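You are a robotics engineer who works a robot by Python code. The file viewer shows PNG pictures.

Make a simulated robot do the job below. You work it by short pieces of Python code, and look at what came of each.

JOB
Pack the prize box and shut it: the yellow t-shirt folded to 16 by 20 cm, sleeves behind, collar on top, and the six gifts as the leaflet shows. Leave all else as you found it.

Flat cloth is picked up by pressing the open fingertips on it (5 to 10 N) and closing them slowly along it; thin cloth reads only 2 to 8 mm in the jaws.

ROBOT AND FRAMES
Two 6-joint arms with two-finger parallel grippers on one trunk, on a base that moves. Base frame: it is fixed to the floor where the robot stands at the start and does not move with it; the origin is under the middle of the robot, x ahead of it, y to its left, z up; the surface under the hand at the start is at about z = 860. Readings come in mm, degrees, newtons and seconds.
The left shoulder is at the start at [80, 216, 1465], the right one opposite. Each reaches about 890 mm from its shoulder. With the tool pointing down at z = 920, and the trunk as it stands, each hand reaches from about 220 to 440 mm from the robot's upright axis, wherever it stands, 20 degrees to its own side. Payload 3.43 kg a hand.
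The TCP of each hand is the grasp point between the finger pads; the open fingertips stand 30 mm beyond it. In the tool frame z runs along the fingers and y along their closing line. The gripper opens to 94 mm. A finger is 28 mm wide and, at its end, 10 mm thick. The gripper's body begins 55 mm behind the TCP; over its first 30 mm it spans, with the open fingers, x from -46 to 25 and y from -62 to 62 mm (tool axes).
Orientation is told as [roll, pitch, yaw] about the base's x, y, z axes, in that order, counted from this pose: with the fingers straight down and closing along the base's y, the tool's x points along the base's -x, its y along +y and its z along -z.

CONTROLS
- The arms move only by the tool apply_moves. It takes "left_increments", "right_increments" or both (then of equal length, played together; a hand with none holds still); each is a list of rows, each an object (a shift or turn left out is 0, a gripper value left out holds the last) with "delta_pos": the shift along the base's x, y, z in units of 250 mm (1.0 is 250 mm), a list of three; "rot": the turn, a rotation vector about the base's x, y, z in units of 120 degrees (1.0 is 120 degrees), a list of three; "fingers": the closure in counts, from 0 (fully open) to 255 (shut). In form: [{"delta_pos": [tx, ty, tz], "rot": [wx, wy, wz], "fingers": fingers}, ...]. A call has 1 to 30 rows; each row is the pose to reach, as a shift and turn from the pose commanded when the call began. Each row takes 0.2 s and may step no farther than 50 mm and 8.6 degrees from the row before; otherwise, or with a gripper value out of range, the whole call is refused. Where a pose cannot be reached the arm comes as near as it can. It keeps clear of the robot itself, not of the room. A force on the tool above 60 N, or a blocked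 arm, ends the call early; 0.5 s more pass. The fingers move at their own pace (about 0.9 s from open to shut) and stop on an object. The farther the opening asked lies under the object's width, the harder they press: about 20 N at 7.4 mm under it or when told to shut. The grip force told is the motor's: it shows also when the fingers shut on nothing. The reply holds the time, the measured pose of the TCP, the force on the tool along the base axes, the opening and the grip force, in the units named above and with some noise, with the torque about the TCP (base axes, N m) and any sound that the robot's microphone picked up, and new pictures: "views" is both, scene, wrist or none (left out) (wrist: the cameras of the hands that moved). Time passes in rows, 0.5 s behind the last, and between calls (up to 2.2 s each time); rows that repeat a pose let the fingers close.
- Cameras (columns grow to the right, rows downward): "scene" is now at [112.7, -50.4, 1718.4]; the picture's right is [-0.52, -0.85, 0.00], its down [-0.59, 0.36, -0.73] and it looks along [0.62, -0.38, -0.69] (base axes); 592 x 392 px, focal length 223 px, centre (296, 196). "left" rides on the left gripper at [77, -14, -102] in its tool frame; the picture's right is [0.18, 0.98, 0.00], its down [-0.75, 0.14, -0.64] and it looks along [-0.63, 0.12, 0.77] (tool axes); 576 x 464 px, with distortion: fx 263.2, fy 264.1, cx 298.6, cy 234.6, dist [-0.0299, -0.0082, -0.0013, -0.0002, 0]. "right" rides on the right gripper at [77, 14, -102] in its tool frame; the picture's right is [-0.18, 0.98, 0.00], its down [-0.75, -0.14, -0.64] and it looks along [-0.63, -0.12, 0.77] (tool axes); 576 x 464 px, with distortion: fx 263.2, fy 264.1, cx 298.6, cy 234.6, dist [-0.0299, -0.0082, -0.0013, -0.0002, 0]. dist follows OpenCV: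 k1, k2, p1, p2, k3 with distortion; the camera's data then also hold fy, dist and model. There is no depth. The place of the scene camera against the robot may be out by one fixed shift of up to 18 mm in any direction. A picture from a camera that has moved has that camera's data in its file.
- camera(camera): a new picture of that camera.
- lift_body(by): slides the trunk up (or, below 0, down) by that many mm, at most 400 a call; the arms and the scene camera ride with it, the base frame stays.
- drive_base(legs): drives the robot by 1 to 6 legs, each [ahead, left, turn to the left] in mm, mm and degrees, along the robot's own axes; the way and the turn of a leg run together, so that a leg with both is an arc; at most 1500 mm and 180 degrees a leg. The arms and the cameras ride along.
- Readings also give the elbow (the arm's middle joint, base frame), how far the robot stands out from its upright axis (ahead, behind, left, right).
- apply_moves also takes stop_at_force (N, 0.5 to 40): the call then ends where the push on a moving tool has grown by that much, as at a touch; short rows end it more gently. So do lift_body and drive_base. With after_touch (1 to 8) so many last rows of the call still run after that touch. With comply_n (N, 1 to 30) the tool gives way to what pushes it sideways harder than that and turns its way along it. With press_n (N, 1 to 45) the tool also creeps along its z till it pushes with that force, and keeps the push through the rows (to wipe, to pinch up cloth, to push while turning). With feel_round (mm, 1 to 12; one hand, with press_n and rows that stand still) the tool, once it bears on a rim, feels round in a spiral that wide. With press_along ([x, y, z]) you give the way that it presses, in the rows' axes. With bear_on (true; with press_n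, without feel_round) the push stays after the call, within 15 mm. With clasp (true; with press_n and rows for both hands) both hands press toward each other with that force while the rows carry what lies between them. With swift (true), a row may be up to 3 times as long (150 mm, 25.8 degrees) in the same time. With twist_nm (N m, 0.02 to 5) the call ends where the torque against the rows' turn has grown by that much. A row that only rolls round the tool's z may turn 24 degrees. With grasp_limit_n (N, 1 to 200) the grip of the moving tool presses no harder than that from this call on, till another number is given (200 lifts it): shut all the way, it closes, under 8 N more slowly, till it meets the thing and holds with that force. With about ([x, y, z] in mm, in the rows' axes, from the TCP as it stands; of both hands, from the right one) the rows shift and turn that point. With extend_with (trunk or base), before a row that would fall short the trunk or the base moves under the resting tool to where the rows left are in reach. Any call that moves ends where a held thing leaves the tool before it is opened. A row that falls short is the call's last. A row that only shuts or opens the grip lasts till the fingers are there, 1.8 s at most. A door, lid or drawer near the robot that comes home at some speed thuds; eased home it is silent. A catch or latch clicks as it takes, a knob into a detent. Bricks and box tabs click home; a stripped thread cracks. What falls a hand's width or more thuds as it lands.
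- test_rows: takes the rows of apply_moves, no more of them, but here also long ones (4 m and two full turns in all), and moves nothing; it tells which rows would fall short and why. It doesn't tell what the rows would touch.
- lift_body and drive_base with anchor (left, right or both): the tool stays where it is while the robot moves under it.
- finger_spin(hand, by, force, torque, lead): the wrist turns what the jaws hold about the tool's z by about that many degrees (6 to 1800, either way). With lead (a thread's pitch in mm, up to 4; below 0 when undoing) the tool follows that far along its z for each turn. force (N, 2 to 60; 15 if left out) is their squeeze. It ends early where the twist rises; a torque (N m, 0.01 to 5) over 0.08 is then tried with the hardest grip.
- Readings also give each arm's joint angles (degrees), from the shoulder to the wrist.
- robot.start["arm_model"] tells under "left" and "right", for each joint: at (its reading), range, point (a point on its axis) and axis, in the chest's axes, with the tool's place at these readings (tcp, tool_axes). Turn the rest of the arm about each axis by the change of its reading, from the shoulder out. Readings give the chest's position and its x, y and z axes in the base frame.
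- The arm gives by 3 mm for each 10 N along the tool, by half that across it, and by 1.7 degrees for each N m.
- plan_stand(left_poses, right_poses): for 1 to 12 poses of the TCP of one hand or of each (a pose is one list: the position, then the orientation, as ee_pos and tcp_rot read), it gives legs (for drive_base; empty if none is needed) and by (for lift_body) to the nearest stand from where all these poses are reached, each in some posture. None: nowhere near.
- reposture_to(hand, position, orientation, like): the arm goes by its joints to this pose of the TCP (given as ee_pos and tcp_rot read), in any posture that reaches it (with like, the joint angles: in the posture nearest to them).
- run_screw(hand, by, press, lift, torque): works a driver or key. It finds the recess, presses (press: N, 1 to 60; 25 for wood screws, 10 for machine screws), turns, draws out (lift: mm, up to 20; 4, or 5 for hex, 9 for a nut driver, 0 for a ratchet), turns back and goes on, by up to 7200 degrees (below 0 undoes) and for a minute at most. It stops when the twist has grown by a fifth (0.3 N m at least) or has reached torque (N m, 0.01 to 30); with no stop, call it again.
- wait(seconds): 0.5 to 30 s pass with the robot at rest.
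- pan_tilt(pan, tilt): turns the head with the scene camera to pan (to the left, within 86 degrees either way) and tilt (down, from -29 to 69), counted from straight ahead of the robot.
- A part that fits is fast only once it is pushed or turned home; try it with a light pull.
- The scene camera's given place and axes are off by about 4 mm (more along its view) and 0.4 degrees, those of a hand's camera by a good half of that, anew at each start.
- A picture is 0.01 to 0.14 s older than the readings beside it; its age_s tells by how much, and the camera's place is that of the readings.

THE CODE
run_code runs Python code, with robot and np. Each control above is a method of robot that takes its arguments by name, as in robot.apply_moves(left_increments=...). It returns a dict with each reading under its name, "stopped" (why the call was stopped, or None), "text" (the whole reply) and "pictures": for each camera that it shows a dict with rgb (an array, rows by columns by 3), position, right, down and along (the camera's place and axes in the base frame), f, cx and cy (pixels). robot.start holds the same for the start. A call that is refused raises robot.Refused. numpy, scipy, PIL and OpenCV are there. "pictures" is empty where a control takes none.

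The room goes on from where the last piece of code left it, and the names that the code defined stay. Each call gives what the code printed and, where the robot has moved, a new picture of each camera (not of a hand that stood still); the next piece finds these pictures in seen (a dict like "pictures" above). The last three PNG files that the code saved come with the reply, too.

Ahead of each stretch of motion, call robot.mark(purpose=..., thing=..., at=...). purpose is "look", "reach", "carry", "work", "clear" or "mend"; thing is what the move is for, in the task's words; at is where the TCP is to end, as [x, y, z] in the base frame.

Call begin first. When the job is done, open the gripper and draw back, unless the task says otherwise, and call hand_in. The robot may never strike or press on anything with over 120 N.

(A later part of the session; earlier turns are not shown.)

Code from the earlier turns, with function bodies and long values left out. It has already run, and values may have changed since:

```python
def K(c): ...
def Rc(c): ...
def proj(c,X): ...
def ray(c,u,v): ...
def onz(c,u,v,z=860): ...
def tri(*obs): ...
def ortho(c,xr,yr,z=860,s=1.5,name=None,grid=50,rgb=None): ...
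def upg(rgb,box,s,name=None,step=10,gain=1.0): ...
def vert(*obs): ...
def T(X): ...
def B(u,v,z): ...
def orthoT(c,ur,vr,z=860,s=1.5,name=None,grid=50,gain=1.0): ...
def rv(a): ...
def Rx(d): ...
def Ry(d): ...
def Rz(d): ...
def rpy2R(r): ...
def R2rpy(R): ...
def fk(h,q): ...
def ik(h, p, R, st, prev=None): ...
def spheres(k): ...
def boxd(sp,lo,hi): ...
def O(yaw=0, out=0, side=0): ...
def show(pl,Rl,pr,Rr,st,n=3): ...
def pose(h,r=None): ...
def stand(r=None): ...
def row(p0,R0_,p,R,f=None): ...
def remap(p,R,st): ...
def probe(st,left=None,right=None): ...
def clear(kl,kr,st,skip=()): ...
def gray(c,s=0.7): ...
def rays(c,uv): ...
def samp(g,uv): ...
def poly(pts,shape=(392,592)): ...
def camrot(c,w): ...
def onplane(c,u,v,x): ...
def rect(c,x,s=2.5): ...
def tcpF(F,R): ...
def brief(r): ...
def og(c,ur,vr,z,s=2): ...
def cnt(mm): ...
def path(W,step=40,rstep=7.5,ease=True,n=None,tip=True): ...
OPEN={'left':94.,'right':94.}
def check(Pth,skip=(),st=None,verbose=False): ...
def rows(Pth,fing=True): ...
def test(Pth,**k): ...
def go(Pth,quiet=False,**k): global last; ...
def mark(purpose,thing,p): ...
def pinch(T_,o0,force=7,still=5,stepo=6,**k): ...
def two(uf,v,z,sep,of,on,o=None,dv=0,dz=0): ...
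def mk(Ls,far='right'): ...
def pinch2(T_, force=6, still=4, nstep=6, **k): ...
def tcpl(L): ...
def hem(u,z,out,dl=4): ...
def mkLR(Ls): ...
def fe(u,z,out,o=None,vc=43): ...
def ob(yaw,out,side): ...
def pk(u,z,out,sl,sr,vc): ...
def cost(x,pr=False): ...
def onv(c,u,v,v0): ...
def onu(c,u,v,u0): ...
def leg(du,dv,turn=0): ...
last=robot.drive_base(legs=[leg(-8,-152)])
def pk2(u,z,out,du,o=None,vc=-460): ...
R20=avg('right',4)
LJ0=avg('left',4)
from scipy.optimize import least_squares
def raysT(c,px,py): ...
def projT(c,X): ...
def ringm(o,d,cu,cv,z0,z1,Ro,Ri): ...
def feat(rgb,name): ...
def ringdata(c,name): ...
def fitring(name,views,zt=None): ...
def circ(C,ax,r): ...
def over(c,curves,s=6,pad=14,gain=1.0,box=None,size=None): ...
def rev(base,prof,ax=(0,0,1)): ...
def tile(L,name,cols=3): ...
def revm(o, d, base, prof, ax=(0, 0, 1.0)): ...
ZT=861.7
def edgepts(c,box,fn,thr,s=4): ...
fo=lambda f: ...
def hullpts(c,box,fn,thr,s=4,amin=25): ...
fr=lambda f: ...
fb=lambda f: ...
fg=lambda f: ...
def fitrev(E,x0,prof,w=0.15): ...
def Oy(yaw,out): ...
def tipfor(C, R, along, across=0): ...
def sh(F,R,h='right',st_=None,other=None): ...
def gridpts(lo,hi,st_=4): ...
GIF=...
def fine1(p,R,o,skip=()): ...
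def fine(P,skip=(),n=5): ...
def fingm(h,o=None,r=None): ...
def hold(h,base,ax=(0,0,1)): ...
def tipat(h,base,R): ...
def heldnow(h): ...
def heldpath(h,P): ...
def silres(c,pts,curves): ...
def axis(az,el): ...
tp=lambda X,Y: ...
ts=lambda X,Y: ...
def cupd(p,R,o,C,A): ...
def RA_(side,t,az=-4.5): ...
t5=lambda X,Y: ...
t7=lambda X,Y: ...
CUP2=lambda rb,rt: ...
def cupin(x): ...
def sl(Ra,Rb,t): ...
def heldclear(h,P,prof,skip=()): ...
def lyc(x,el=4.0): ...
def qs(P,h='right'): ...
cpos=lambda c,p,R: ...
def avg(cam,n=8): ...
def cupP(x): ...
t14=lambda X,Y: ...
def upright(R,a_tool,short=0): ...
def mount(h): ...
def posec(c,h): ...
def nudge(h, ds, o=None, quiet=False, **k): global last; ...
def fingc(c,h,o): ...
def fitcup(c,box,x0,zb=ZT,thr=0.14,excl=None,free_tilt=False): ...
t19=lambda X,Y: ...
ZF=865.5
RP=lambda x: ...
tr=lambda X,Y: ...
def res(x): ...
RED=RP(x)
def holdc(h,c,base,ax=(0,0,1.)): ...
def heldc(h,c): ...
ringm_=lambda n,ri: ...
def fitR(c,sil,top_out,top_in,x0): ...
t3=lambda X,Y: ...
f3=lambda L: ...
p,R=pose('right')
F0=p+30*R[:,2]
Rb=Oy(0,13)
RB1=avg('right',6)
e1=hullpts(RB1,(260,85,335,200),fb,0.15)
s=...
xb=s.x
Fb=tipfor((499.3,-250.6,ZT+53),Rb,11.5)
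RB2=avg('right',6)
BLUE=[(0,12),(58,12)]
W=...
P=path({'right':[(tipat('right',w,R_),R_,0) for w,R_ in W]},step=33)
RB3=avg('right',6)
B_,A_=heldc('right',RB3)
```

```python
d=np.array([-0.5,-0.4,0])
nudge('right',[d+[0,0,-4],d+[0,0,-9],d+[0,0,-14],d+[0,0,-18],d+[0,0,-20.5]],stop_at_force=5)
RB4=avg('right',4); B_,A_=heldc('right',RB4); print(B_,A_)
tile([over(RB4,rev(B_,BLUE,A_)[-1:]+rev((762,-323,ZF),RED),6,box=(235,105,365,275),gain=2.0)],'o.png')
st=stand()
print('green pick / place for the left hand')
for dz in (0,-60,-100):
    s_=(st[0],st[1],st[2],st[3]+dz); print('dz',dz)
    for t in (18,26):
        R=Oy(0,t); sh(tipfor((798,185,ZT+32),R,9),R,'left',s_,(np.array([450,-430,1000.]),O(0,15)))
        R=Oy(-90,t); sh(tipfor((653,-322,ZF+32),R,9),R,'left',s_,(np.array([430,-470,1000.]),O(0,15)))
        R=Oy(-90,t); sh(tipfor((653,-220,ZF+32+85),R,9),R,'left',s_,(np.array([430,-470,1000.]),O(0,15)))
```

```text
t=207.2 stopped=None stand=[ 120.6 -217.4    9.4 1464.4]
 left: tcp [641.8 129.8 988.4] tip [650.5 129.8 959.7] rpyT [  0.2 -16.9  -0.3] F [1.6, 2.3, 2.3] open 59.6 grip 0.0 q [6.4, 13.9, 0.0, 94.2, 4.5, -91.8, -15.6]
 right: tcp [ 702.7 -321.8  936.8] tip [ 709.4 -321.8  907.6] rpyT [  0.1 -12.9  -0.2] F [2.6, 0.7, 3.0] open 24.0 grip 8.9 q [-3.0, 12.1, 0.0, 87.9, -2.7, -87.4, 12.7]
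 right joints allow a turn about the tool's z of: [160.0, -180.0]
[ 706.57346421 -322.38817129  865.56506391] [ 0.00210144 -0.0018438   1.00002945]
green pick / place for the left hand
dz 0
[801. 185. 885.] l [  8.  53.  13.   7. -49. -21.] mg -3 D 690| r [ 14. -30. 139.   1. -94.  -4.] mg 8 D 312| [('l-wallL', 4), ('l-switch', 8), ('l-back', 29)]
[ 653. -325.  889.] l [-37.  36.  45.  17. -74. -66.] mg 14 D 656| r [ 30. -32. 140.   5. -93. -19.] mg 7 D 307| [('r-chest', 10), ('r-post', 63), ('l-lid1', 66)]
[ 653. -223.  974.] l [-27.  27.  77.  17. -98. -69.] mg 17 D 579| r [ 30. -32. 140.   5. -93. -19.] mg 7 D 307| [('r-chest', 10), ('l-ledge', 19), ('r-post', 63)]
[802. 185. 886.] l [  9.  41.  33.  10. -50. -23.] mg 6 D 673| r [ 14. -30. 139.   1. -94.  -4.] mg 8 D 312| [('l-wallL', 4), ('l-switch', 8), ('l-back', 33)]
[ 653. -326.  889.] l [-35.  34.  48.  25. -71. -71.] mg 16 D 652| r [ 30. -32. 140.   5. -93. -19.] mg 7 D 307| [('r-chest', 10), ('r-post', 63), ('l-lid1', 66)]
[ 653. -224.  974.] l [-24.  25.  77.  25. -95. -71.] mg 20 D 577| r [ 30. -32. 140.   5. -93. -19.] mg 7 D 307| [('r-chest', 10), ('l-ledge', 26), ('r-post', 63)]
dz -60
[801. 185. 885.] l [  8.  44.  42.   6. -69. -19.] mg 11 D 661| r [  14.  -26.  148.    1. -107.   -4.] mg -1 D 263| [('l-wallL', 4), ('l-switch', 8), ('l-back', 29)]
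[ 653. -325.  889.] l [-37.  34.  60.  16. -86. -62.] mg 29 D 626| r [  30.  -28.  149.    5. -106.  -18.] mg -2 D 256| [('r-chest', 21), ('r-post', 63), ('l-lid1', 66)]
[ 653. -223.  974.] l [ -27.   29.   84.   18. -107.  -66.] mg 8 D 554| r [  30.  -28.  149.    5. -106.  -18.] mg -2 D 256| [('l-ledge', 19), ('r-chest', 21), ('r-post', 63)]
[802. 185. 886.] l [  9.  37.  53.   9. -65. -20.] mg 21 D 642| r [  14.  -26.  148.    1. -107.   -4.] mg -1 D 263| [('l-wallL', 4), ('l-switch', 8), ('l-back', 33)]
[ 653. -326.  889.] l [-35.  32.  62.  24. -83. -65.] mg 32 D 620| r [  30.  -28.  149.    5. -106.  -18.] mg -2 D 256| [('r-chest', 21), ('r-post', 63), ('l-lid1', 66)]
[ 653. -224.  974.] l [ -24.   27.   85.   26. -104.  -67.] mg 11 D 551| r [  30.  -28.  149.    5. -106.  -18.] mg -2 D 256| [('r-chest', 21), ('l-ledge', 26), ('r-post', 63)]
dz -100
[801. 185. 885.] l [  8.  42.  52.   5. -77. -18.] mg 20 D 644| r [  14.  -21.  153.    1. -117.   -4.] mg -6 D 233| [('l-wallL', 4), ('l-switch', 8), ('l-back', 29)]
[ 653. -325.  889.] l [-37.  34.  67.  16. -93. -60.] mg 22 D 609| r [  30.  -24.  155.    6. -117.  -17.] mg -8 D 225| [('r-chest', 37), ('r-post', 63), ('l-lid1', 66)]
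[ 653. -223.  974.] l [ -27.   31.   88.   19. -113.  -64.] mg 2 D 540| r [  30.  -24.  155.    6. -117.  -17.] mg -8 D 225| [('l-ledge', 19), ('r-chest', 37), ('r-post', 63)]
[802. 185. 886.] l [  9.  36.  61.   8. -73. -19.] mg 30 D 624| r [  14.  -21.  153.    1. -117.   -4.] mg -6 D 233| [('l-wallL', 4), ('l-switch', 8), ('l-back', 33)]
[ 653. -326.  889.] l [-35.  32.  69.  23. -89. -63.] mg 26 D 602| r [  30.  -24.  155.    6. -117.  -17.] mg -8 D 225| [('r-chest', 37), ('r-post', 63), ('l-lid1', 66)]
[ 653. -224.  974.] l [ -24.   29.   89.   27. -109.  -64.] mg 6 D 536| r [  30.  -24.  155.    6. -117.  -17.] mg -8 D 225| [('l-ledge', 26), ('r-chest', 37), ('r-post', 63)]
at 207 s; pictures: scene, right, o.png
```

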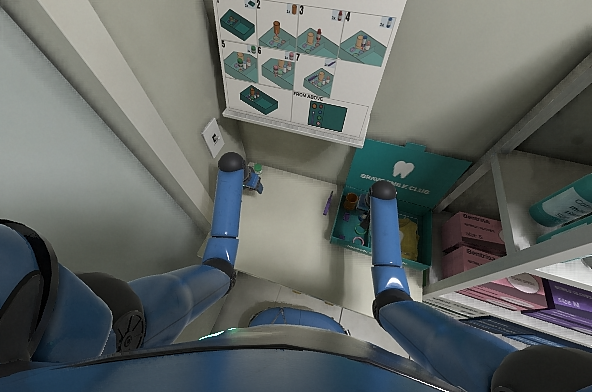

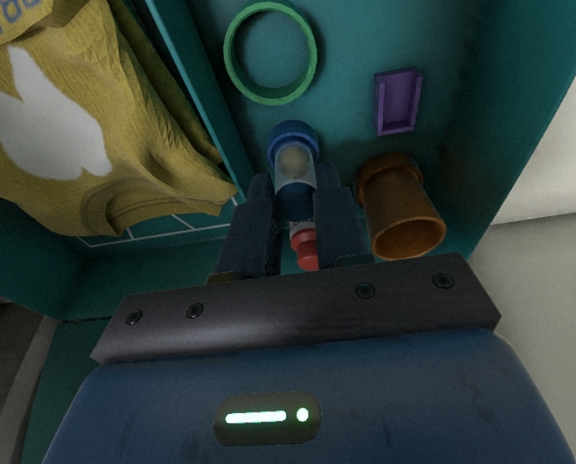

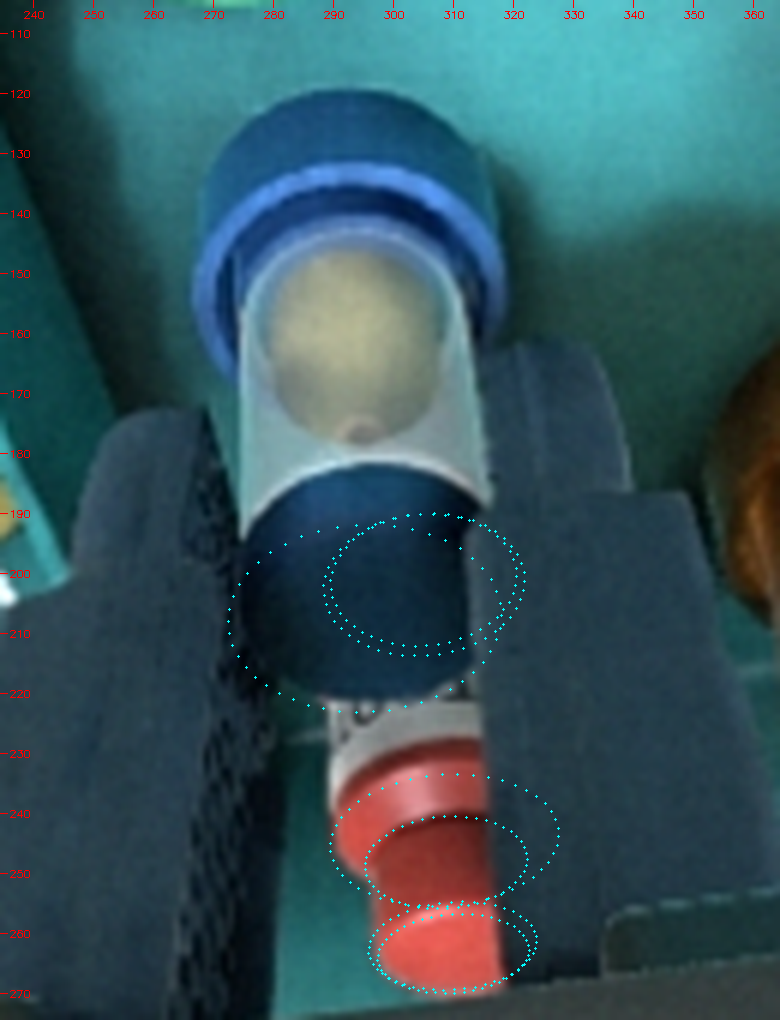

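```python
GIF['blue']=[708,-322,12,ZF+58]
Rgp=Oy(18,30); Fgp=tipfor((798,185,ZT+32),Rgp,8.5); Rgq=Oy(-52,30); Fgq=tipfor((652.6,-322,ZF+32),Rgq,8.5)
park=(np.array([650,-478,968.]),O(0,14,0)); pk=(park[0]-30*park[1][:,2],park[1])
for F_,R_ in ((Fgp,Rgp),(Fgq,Rgq)): sh(F_,R_,'left',None,pk); fine({'left':tcpl([(F_,R_,42)])},skip=('green',))
p,R=pose('right'); F0=p+30*R[:,2]; pl,Rl=pose('left'); Fl=pl+30*Rl[:,2]
Fh=Fgp+[-26,-8,36]
P=path({'right':[(F0-26*R[:,2],R,32),((692,-360,960),R,32),(park[0],park[1],32)],'left':[(Fl+[8,3,0],sl(Rl,Rgp,0.08),59),((700,152,950),sl(Rl,Rgp,0.5),56),(Fh,Rgp,52)]},step=35)
P['right']=[(p,R,32)]+P['right']; P['left']=[(pl,Rl,OPEN['left'])]+P['left']
test(P); fine(P); print([(p_+30*R_[:,2]).round().tolist() for p_,R_,o in P['right']])
```

```text
[802. 186. 886.] l [  6.  36.  42.  -2. -48.   4.] mg 11 D 661| r [ 19.   3. 110.   2. -99.  -9.] mg 16 D 452| [('l-wallL', 18), ('l-back', 34), ('l-switch', 37)]
 fine left [('lwall', (10.5, 0)), ('rwall', (16.8, 0)), ('floor', (17.3, 0)), ('pink', (45.2, 0)), ('left', (311.9, 0))]
[ 655. -325.  890.] l [-39.  21.  67.  12. -61. -26.] mg 37 D 609| r [ 19.   3. 110.   2. -99.  -9.] mg 16 D 452| [('r-board', 56), ('l-chest', 62), ('r-post', 68)]
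 fine left [('div', (2.0, 0)), ('front', (4.5, 0)), ('left', (4.5, 0)), ('Rgreen', (5.1, 0)), ('Rpink', (9.6, 0))]
rows 9 margins {'right': (np.float64(15.6), 8, [19.0, 3.0, 0.0, 110.0, 2.0, -99.0, -9.0]), 'left': (np.float64(23.2), 0, [7.0, 14.0, 0.0, 94.0, 5.0, -92.0, -16.0])} jump 6 [('l-switch', (15, 6)), ('l-wallL', (26, 8)), ('r-board', (56, 8)), ('r-lid1', (58, 0))]
every row is in reach
 fine right [('blue', (2.1, 1)), ('div', (8.2, 0)), ('cup', (22.1, 0)), ('Rblue', (26.6, 0)), ('red', (29.5, 0))]
 fine left [('lwall', (18.5, 8)), ('green', (26.8, 8)), ('pink', (28.3, 5)), ('rwall', (41.3, 8)), ('floor', (53.3, 8))]
[[709.0, -322.0, 908.0], [706.0, -322.0, 925.0], [698.0, -335.0, 949.0], [691.0, -362.0, 960.0], [682.0, -390.0, 964.0], [672.0, -419.0, 966.0], [662.0, -447.0, 968.0], [654.0, -468.0, 968.0], [650.0, -478.0, 968.0]]
at 207 s; pictures: scene
```

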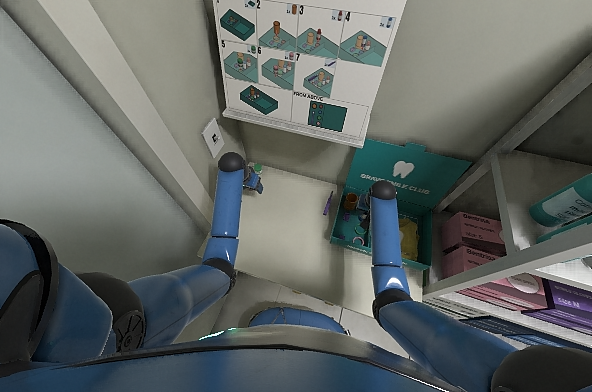

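```python
for t in (22,25,28):
    R_=Oy(20,t); F_=tipfor((798,185,ZT+32),R_,8.5); print(t,end=' '); sh(F_,R_,'left',None,pk); fine({'left':tcpl([(F_,R_,44)])},skip=('green',),n=3)
    for yw in (-52,-60,-70):
        R_=Oy(yw,t); F_=tipfor((652.6,-322,ZF+32),R_,8.5); print('   ',yw,end=' '); fine({'left':tcpl([(F_,R_,41)])},skip=('green',),n=5)
sh(F_,R_,'left',None,pk)
```

```text
22 [801. 186. 886.] l [  6.  45.  28.  -2. -51.   6.] mg 3 D 677| r [ 19.   3. 110.   2. -99.  -9.] mg 16 D 452| [('l-wallL', 16), ('l-back', 24), ('l-switch', 31)]
 fine left [('lwall', (7.0, 0)), ('rwall', (7.6, 0)), ('floor', (18.6, 0))]
    -52  fine left [('div', (2.5, 0)), ('Rgreen', (6.4, 0)), ('Rpink', (9.2, 0)), ('blue', (10.2, 0)), ('Rblue', (17.7, 0))]
    -60  fine left [('div', (4.8, 0)), ('Rgreen', (6.4, 0)), ('Rpink', (7.5, 0)), ('blue', (8.6, 0)), ('Rblue', (16.6, 0))]
    -70  fine left [('blue', (4.6, 0)), ('Rgreen', (6.4, 0)), ('Rpink', (6.8, 0)), ('div', (8.4, 0)), ('Rblue', (15.4, 0))]
25 [801. 186. 886.] l [  5.  41.  35.  -3. -51.   6.] mg 6 D 671| r [ 19.   3. 110.   2. -99.  -9.] mg 16 D 452| [('l-wallL', 17), ('l-back', 28), ('l-switch', 33)]
 fine left [('lwall', (8.5, 0)), ('rwall', (12.0, 0)), ('floor', (18.1, 0))]
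    -52  fine left [('div', (2.4, 0)), ('Rgreen', (5.9, 0)), ('Rpink', (9.3, 0)), ('blue', (10.2, 0)), ('front', (14.7, 0))]
    -60  fine left [('div', (4.7, 0)), ('Rgreen', (5.9, 0)), ('Rpink', (7.4, 0)), ('blue', (8.9, 0)), ('front', (14.7, 0))]
    -70  fine left [('blue', (5.0, 0)), ('Rgreen', (5.9, 0)), ('Rpink', (6.5, 0)), ('div', (8.3, 0)), ('Rblue', (15.5, 0))]
28 [802. 186. 886.] l [  5.  38.  40.  -3. -49.   7.] mg 9 D 665| r [ 19.   3. 110.   2. -99.  -9.] mg 16 D 452| [('l-wallL', 19), ('l-back', 32), ('l-switch', 36)]
 fine left [('lwall', (10.1, 0)), ('rwall', (15.7, 0)), ('floor', (17.6, 0))]
    -52  fine left [('div', (2.3, 0)), ('Rgreen', (5.4, 0)), ('front', (7.7, 0)), ('left', (7.7, 0)), ('Rpink', (9.6, 0))]
    -60  fine left [('div', (4.6, 0)), ('Rgreen', (5.4, 0)), ('Rpink', (7.4, 0)), ('left', (7.9, 0)), ('front', (8.2, 0))]
    -70  fine left [('Rgreen', (5.4, 0)), ('blue', (5.5, 0)), ('Rpink', (6.2, 0)), ('div', (8.2, 0)), ('left', (15.1, 0))]
[ 654. -326.  890.] l [-36.  26.  60.  20. -66. -48.] mg 29 D 626| r [ 19.   3. 110.   2. -99.  -9.] mg 16 D 452| [('r-board', 56), ('r-post', 68), ('l-chest', 80)]
at 207 s; pictures: none, as the robot has not moved
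```

```python
Rgp=Oy(27,26); Fgp=tipfor((798,185,ZT+32),Rgp,8.5); Rgq=Oy(-63,26)
sh(Fgp,Rgp,'left',None,pk); fine({'left':tcpl([(Fgp,Rgp,44)])},skip=('green',),n=3)
Fh=Fgp+[-20,-10,36]
P=path({'right':[(F0-32*R[:,2],R,32),((690,-362,962),R,32),(park[0],park[1],32)],'left':[(Fl+[10,2,0],sl(Rl,Rgp,0.1),59),((700,143,950),sl(Rl,Rgp,0.55),56),(Fh,Rgp,52)]},step=33)
P['right']=[(p,R,32),(p-14*R[:,2],R,32),(p-32*R[:,2],R,32)]+P['right'][2:]; P['left']=[(pl,Rl,OPEN['left'])]*1+P['left']
test(P); fine(P); print([(p_+30*R_[:,2]).round().tolist() for p_,R_,o in P['right']])
mark('reach','green floss jar',Fgp-30*Rgp[:,2])
go(P)
LG1=avg('left',6); RP1=avg('right',4)
GREEN=[(0,17),(40,17)]
tile([over(LG1,rev((798,185,ZT),GREEN),6,size=62,gain=1.3),over(LG1,fingc(LG1,'left',last['left_opening'])+[np.linspace([700,255,ZT],[840,255,ZT],40),np.linspace([840,100,ZT],[840,255,ZT],40)],3,box=(180,30,440,280),gain=1.8)],'o.png')
```

```text
[801. 187. 886.] l [  4.  40.  35.  -8. -50.  17.] mg 7 D 670| r [ 19.   3. 110.   2. -99.  -9.] mg 16 D 452| [('l-wallL', 23), ('l-back', 24), ('l-switch', 37)]
 fine left [('rwall', (6.9, 0)), ('lwall', (11.2, 0)), ('floor', (17.9, 0))]
rows 9 margins {'right': (np.float64(15.6), 8, [19.0, 3.0, 0.0, 110.0, 2.0, -99.0, -9.0]), 'left': (np.float64(23.2), 0, [7.0, 14.0, 0.0, 94.0, 5.0, -92.0, -16.0])} jump 8 [('l-switch', (21, 8)), ('l-wallL', (33, 8)), ('l-back', (44, 8)), ('l-ledge', (53, 6))]
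every row is in reach
 fine right [('blue', (3.8, 1)), ('div', (8.2, 0)), ('cup', (22.1, 0)), ('Rblue', (26.6, 0)), ('red', (29.5, 0))]
 fine left [('lwall', (21.2, 8)), ('green', (24.9, 8)), ('pink', (26.9, 6)), ('rwall', (26.9, 8)), ('floor', (53.9, 8))]
[[709.0, -322.0, 908.0], [706.0, -322.0, 921.0], [702.0, -322.0, 939.0], [692.0, -355.0, 961.0], [682.0, -385.0, 964.0], [672.0, -415.0, 966.0], [662.0, -445.0, 968.0], [654.0, -468.0, 968.0], [650.0, -478.0, 968.0]]
t=210.2 stopped=None stand=[ 120.6 -217.5    9.4 1464.4]
 left: tcp [769.7 170.9 949.4] tip [781.3 176.8 922.4] rpyT [ -0.  -25.8  27.1] F [1.1, 2.0, -1.5] open 53.6 grip 0.1 q [3.3, 32.1, 0.0, 56.8, -6.8, -63.9, 15.8]
 right: tcp [ 642.6 -477.7  995.8] tip [ 649.8 -477.7  966.7] rpyT [ -0.  -13.8   0.1] F [1.7, 0.9, -0.8] open 32.0 grip 0.0 q [19.4, 3.1, 0.0, 110.0, 2.4, -99.4, -9.1]
 left joints allow a turn about the tool's z of: [180.0, -150.0]
 right joints allow a turn about the tool's z of: [180.0, -160.0]
at 210 s; pictures: scene, right, left, o.png
```

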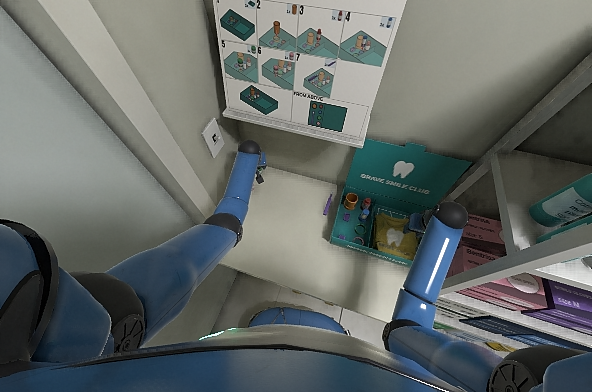

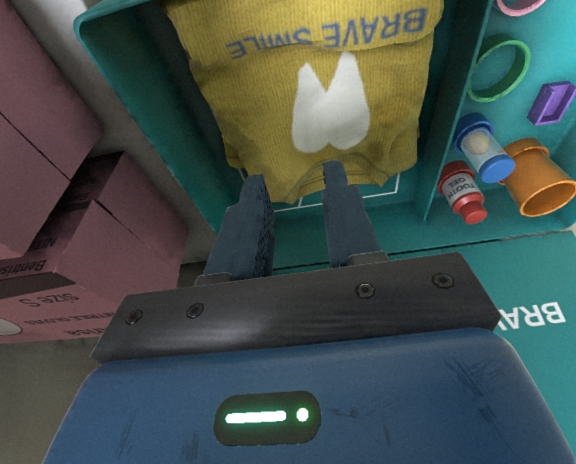

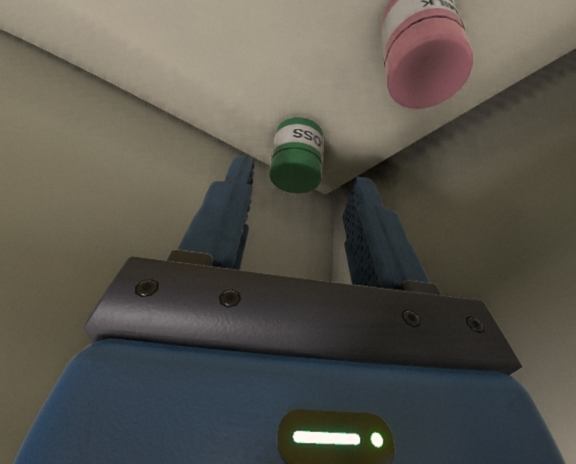

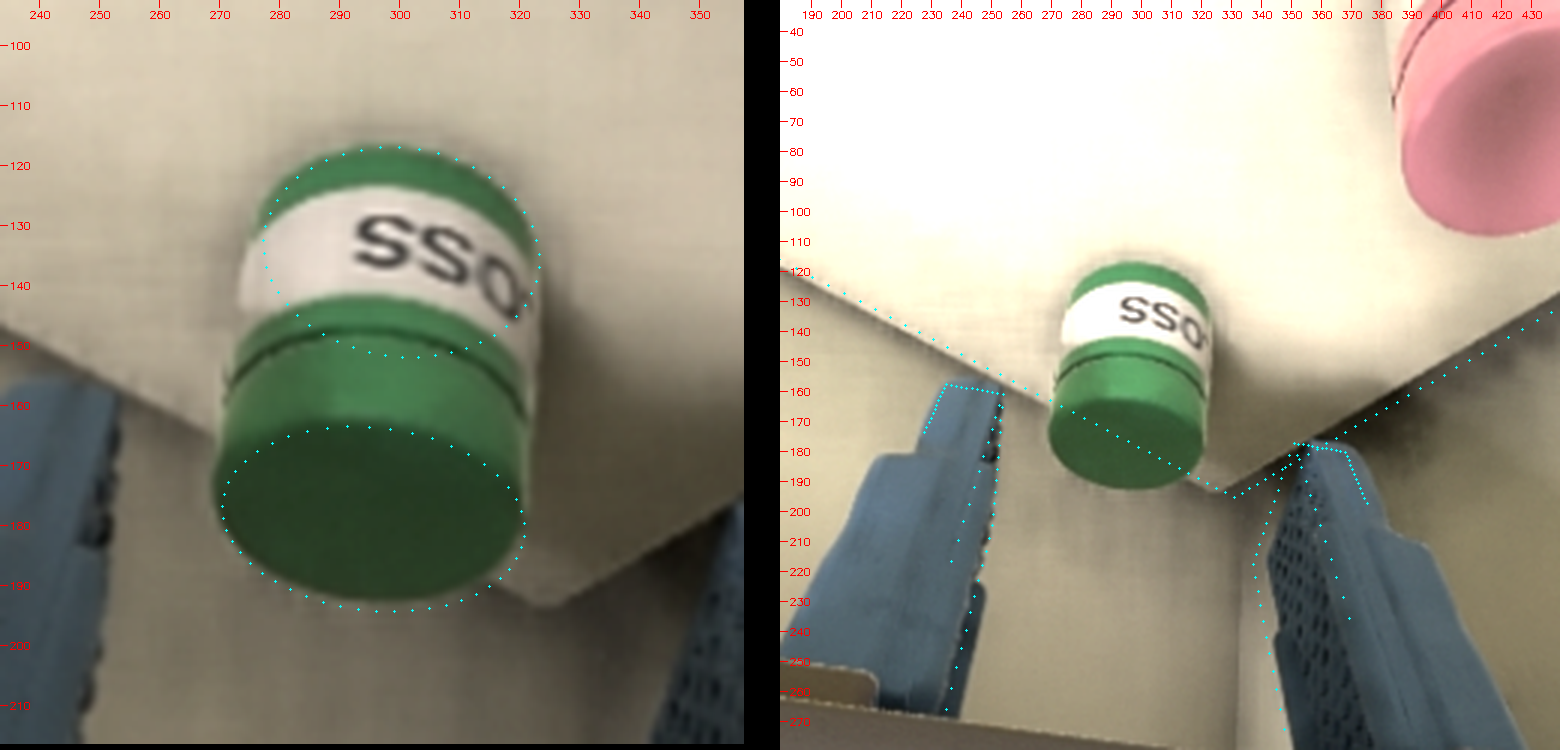

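```python
tg=lambda X,Y:(234+X/6-0.5,93+Y/6-0.5)
eg=[tg(*q) for q in [(257,215),(280,178),(325,152),(380,144),(440,154),(495,185),(530,235),(541,285),(530,440),(521,510),(495,565),(440,595),(385,601),(310,590),(245,553),(213,495),(222,400)]]
et=[tg(*q) for q in [(240,455),(290,430),(350,421),(420,432),(485,465)]]
s=least_squares(lambda x:np.r_[silres(LG1,eg,rev((x[0],x[1],ZT),[(0,x[2]-.5),(.5,x[2]),(x[3]-.5,x[2]),(x[3],x[2]-.5)])),silres(LG1,et,rev((x[0],x[1],ZT),[(x[3]-.3,x[2]),(x[3]-.29,x[2])]))],[798,185,17,39],diff_step=1e-5); xg=s.x; print(xg.round(1),np.std(s.fun).round(2))
Cg=np.array([xg[0],xg[1],ZT])-0.8*Rgp[:,1]; GIF['green']=[Cg[0],Cg[1],17,ZT+39]
Rgp=Oy(24,26); Fgp=tipfor(Cg+[0,0,31],Rgp,8.3); print(Fgp)
P=path({'left':[(Fgp+[-6,-3,15],Rgp,47),(Fgp,Rgp,44)]},step=17); test(P); fine(P,n=4)
go(P,stop_at_force=8)
if not last['stopped']:
    nudge('left',[(0,0,0)],0,grasp_limit_n=10)
    LG2=avg('left',6); GREEN=[(0,xg[2]),(xg[3],xg[2])]
    tile([over(LG2,rev((xg[0],xg[1],ZT),GREEN),6,size=62,gain=1.5)],'o.png')
```

```text
[797.8 183.9  17.1  40. ] 0.63
[801.51549436 184.68475055 885.24000942]
rows 4 margins {'left': (np.float64(7.0), 3, [5.0, 40.0, 0.0, 36.0, -6.0, -50.0, 13.0])} jump 7 [('l-switch', (22, 0)), ('l-wallL', (23, 3)), ('l-back', (26, 3)), ('r-board', (56, 0))]
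every row is in reach
 fine left [('green', (5.0, 3)), ('rwall', (9.5, 3)), ('lwall', (12.0, 3)), ('floor', (17.1, 3))]
t=212.7 stopped=None stand=[ 120.5 -217.4    9.4 1464.4]
 left: tcp [789.3 178.8 911.9] tip [801.4 184.1 885. ] rpyT [ -0.  -26.1  23.7] F [2.3, 2.2, 0.9] open 43.6 grip 0.0 q [4.2, 40.0, 0.0, 35.8, -5.6, -50.1, 12.5]
 right: tcp [ 642.6 -477.7  995.8] tip [ 649.8 -477.7  966.7] rpyT [  0.  -13.8  -0. ] F [1.5, 0.8, -0.7] open 32.0 grip 0.1 q [19.4, 3.1, 0.0, 110.0, 2.4, -99.4, -9.1]
 left joints allow a turn about the tool's z of: [180.0, -160.0]
t=213.7 stopped=None stand=[ 120.6 -217.5    9.4 1464.4]
 left: tcp [789.8 178.9 911.4] tip [801.8 184.2 884.5] rpyT [ -0.  -26.1  23.7] F [1.1, 0.6, 0.5] open 35.2 grip 9.5 q [4.2, 40.2, 0.0, 35.1, -5.7, -49.7, 12.6]
 right: tcp [ 642.7 -477.7  995.8] tip [ 649.9 -477.7  966.7] rpyT [  0.  -13.8  -0. ] F [1.6, 0.8, -0.8] open 32.0 grip 0.1 q [19.4, 3.1, 0.0, 110.0, 2.4, -99.4, -9.1]
 left joints allow a turn about the tool's z of: [180.0, -160.0]
at 214 s; pictures: scene, left, o.png
```

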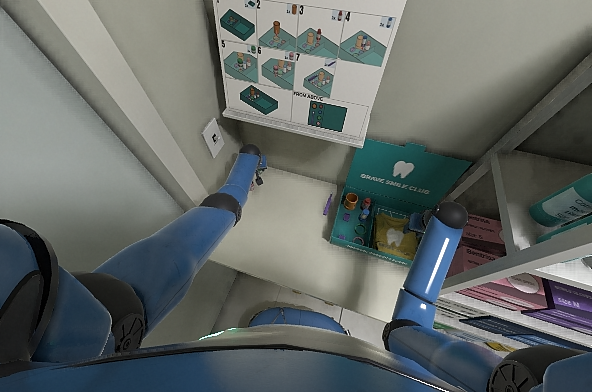

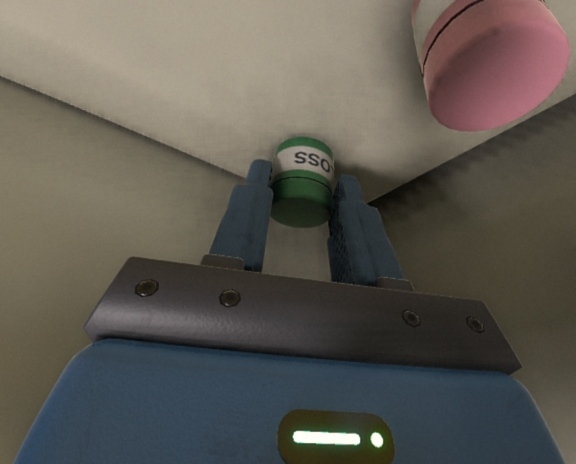

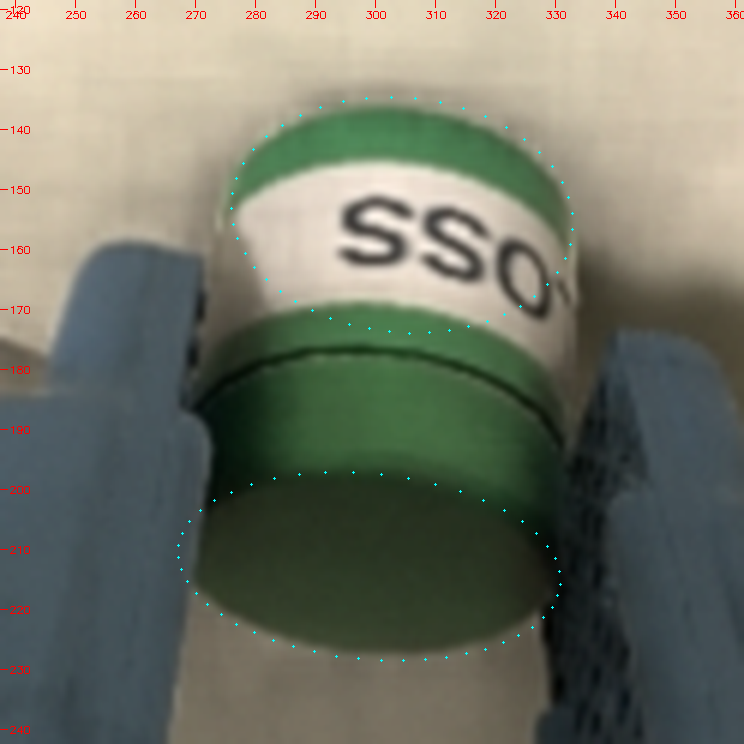

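```python
GREEN=[(0,17.4),(38.5,17.4)]
holdc('left',LG2,(xg[0]+1.0,xg[1]+0.3,ZT)); GIF.pop('green')
W=[((790,168,888),Oy(20,26)),((742,80,912),Oy(0,26)),((685,-50,938),Oy(-28,26)),((656,-175,955),Oy(-52,26)),((651,-258,950),Oy(-62,26)),((651,-306,912),Rgq),((652.5,-320.5,886),Rgq)]
P=path({'left':[(tipat('left',w,R_),R_,0) for w,R_ in W]},step=38)
test(P); fine({'left':[(p_,R_,35.2) for p_,R_,o in P['left']]}); heldclear('left',P,GREEN); heldpath('left',P)
fine({'left':tcpl([(tipat('left',(653,-321,ZF),Rgq),Rgq,41)])})
```

```text
held [12.   1.  50.1] [-0.44  -0.004 -0.898]
rows 17 margins {'left': (np.float64(15.5), 0, [4.0, 36.0, 0.0, 47.0, -4.0, -57.0, 10.0])} jump 14 [('l-switch', (29, 0)), ('l-wallL', (31, 0)), ('l-back', (33, 0)), ('r-board', (56, 0))]
every row is in reach
 fine left [('div', (10.1, 16)), ('blue', (13.2, 16)), ('rwall', (17.3, 0)), ('lwall', (21.2, 0)), ('Rgreen', (25.2, 16))]
 held [('left', (17.4, 12)), ('div', (18.1, 16)), ('floor', (18.3, 0)), ('blue', (26.1, 16)), ('rwall', (28.6, 0))]
 held base [[794, 175, 880], [778, 147, 898], [760, 115, 905], [743, 82, 911], [727, 50, 919], [711, 16, 926], [696, -18, 932], [684, -53, 938], [674, -88, 945], [664, -124, 951], [658, -161, 955], [654, -199, 955], [652, -236, 952], [651, -272, 945], [651, -299, 920], [652, -315, 898], [652, -320, 886]]
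 fine left [('Rgreen', (4.8, 0)), ('Rpink', (5.2, 0)), ('div', (7.7, 0)), ('blue', (10.1, 0)), ('front', (13.8, 0))]
at 214 s; pictures: scene
```

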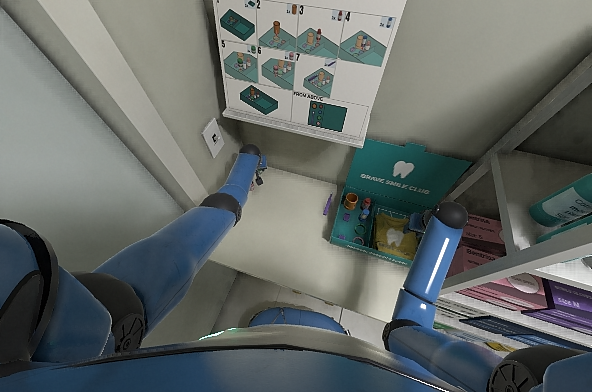

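```python
mark('carry','green floss jar',tipat('left',(653,-321,ZF),Rgq)-30*Rgq[:,2])
go(P)
LG3=avg('left',6); B_,A_=heldc('left',LG3); print(B_,A_)
RP2=avg('right',4)
tile([over(LG3,rev(B_,GREEN,A_)+rev((653,-321,0),[(ZF,22.2),(878,22.2),(878,19.2)]),7,box=(235,95,375,240),gain=1.7),over(RP2,rev(B_,GREEN,A_)+rev((651,-323,0),[(ZF,22.2),(878,22.2),(878,19.2)]),6,box=(436,0,576,160),gain=1.5)],'o.png')
```

```text
t=217.6 stopped=None stand=[ 120.6 -217.6    9.4 1464.4]
 left: tcp [ 646.5 -312.   936.8] tip [ 652.5 -323.9  909.9] rpyT [ -0.1 -26.2 -62.9] F [-0.5, 0.8, 0.3] open 35.2 grip 8.8 q [-38.1, 24.7, 0.0, 66.6, 15.5, -70.0, -37.1]
 right: tcp [ 642.7 -477.8  995.8] tip [ 649.8 -477.8  966.7] rpyT [  0.  -13.8  -0. ] F [1.7, 0.9, 0.0] open 32.0 grip 0.1 q [19.4, 3.1, 0.0, 110.0, 2.4, -99.4, -9.1]
 left joints allow a turn about the tool's z of: [130.0, -210.0]
[ 651.80654226 -322.06436665  887.03304742] [-0.00121031  0.00245756  1.00000053]
at 218 s; pictures: scene, left, o.png
```

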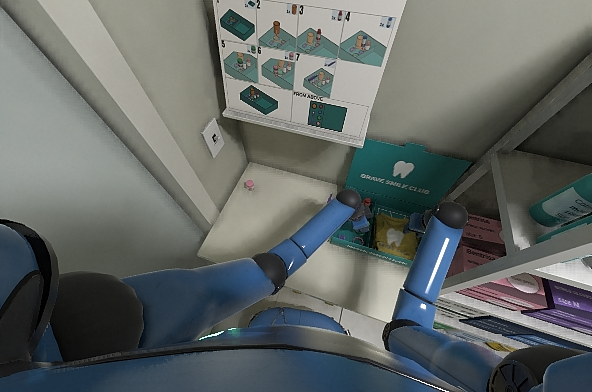

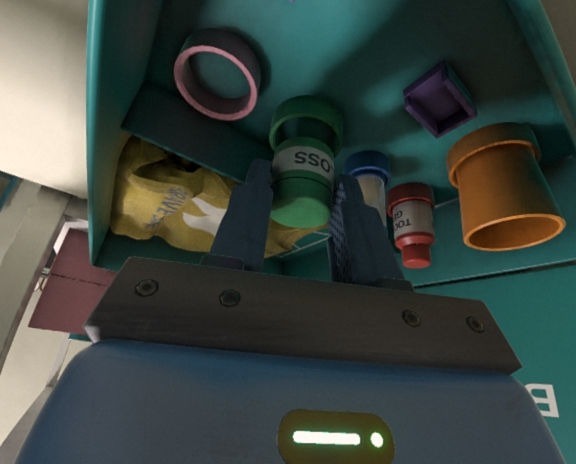

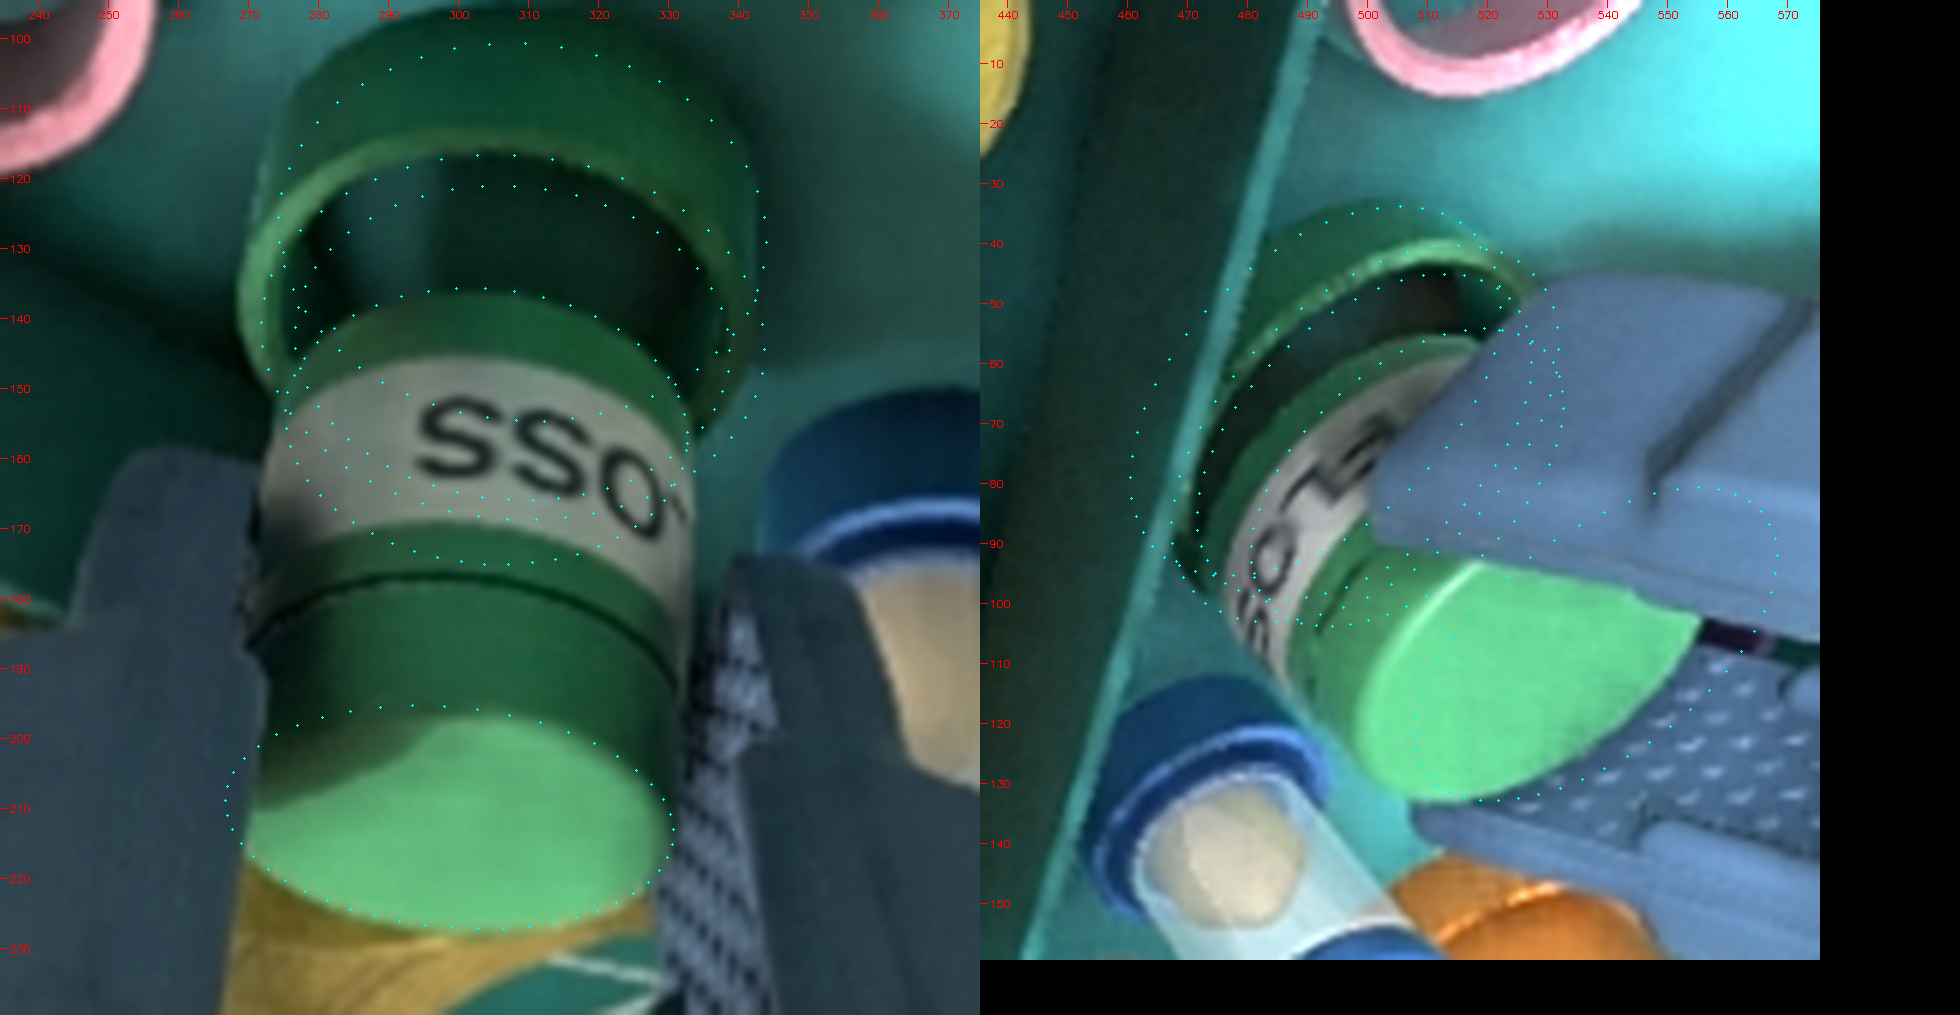

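```python
fl=lambda L:[(235+X/7-0.5,95+Y/7-0.5) for X,Y in L]
xr_=fitR(LG3,fl([(238,300),(255,200),(285,110),(350,45),(430,12),(500,4),(600,20),(690,75),(745,160),(758,280),(735,385),(250,365)]),fl([(265,225),(330,165),(410,136),(490,128),(570,140),(660,185),(725,250)]),fl([(270,300),(300,230),(380,172),(490,151),(580,168),(660,215),(715,290)]),[653,-318,22.2,19])
print('left cam: ring-jar',(xr_[:2]-B_[:2]).round(1))
frr=lambda L:[(436+(X-980)/6-0.5,Y/6-0.5) for X,Y in L]
sil=frr([(1270,240),(1320,208),(1380,197),(1440,208),(1495,245),(1530,285)]); tin=frr([(1195,510),(1215,445),(1265,370),(1340,300),(1420,265),(1480,268),(1515,295)])
s=least_squares(lambda x:np.r_[silres(RP2,sil,rev((x[0],x[1],0),[(ZF,22.2),(878,22.2)])),silres(RP2,tin,rev((x[0],x[1],0),[(878,19.2),(878.01,19.2)]))],[651,-323],diff_step=1e-5); print('right cam ring',s.x.round(1),np.std(s.fun).round(2))
jb=frr([(1207,540),(1235,470),(1290,400),(1360,352),(1430,334),(1470,342)]); jt=frr([(1355,720),(1375,665),(1425,605),(1480,565),(1380,785),(1440,803),(1520,790),(1600,745),(1670,680),(1700,625)])
s2=least_squares(lambda x:np.r_[silres(RP2,jb,rev(x,GREEN)),silres(RP2,jt,rev(x,[(38.5,17.2),(38.51,17.2)]))],B_,diff_step=1e-5); print('right cam jar',s2.x.round(1),np.std(s2.fun).round(2))
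s3=least_squares(lambda x:np.r_[silres(RP2,jb,rev((*x,887),GREEN))],B_[:2],diff_step=1e-5); print('right cam jar base at 887',s3.x.round(1),np.std(s3.fun).round(2))
print('pink ring, left cam',fitring('pink',[LG3]), 'right cam',fitring('pink',[R20]))
```

```text
ring [ 649.7 -319.    22.1   19.7  879.3] 0.32
left cam: ring-jar [-2.1  3.1]
right cam ring [ 650.1 -323.7] 0.88
right cam jar [ 652.1 -327.6  886.4] 0.55
right cam jar base at 887 [ 651.7 -327.6] 0.23
pink ring, left cam (array([ 593. , -317.4,  882.5,   19.4,   17.7]), 1, 0.22) right cam (array([ 593. , -324.5,  882.9,   17.3,   17.6]), 1, 0.3)
at 218 s; pictures: none, as the robot has not moved
```

```python
d=np.array([-1.9,3.4,0])
nudge('left',[d+[0,0,-3],d+[0,0,-8],d+[0,0,-13],d+[0,0,-18],d+[0,0,-21],d+[0,0,-23]],stop_at_force=5)
LG4=avg('left',4); B_,A_=heldc('left',LG4); print(B_,A_)
tile([over(LG4,rev(B_,GREEN,A_)[-1:],6,box=(235,105,375,240),gain=1.7)],'o.png')
# pink jar from the left camera
fp=lambda f:(f[...,0]-f[...,1])/(f.sum(-1)+12)
E=[(LG1,hullpts(LG1,(375,0,480,115),fp,0.075)),(LG2,hullpts(LG2,(405,0,576,138),fp,0.075))]
tile([over(c_,rev((705,183,ZT),[(0,16.5),(38,16.5)]),4,size=90,gain=1.3) for c_ in (LG1,LG2,LJ0)],'o2.png')
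```

```text
t=219.0 stopped=None stand=[ 120.1 -217.5    9.4 1464.4]
 left: tcp [ 644.6 -308.3  915.4] tip [ 650.6 -320.2  888.5] rpyT [ -0.1 -26.3 -62.9] F [-0.1, 2.5, 3.7] open 35.2 grip 9.5 q [-37.9, 24.6, 0.0, 62.9, 16.1, -66.3, -38.5]
 right: tcp [ 642.3 -477.6  996. ] tip [ 649.5 -477.6  966.9] rpyT [  0.  -13.8  -0. ] F [1.7, 0.8, -0.2] open 32.0 grip 0.0 q [19.4, 3.1, 0.0, 110.0, 2.4, -99.4, -9.1]
 left joints allow a turn about the tool's z of: [130.0, -210.0]
[ 649.91386258 -318.39303995  865.78524286] [-0.00203467  0.00321846  0.99999479]
at 219 s; pictures: scene, left, o.png
```

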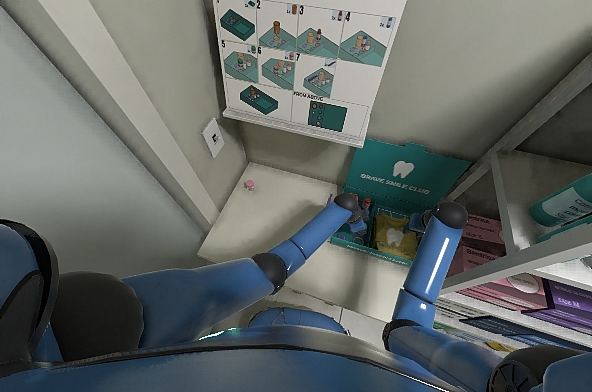

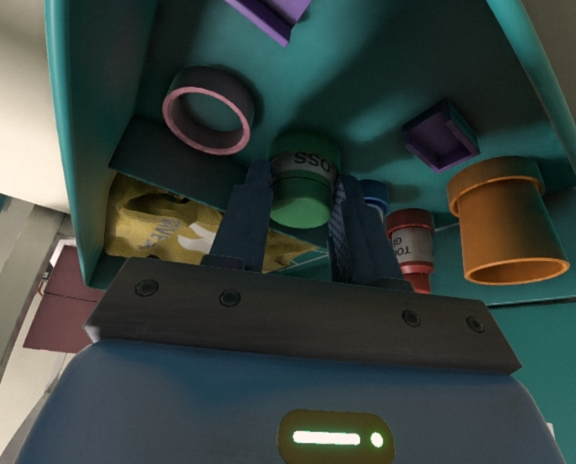

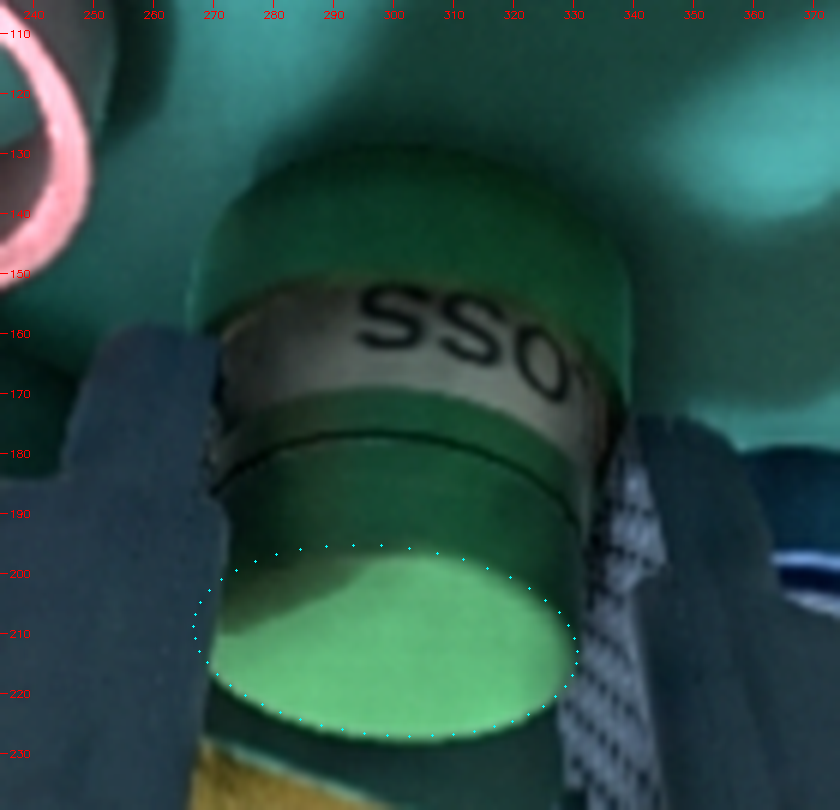

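```python
GIF['green']=[650.5,-319.5,17.5,ZF+38.5]
def fitp(x): return [(0,x[2]-.5),(.5,x[2]),(x[3]-.5,x[2]),(x[3],x[2]-.5)]
tp_=lambda X,Y:(X,Y)
pm=rev((705,183,ZT),[(0,16.5),(38,16.5)])
tile([over(c_,pm,4,size=80,gain=1.3) for c_ in (LG1,LG2,LJ0)],'p1.png')
dv=[np.linspace([561,v_,z],[700,v_,z],40) for v_,z in ((-354,ZF),(-354,912),(-358,912))]+[np.linspace([561.5,-354,z],[561.5,-260,z],30) for z in (ZF,935)]+rev((594.5,-319,0),[(ZF,21.2),(879,21.2),(879,18)])
tile([over(LG3,dv,4,box=(70,10,300,220),gain=2.0),over(LG4,dv,4,box=(40,50,270,260),gain=2.0)],'p2.png')
```

```text
at 219 s; pictures: p1.png, p2.png
```

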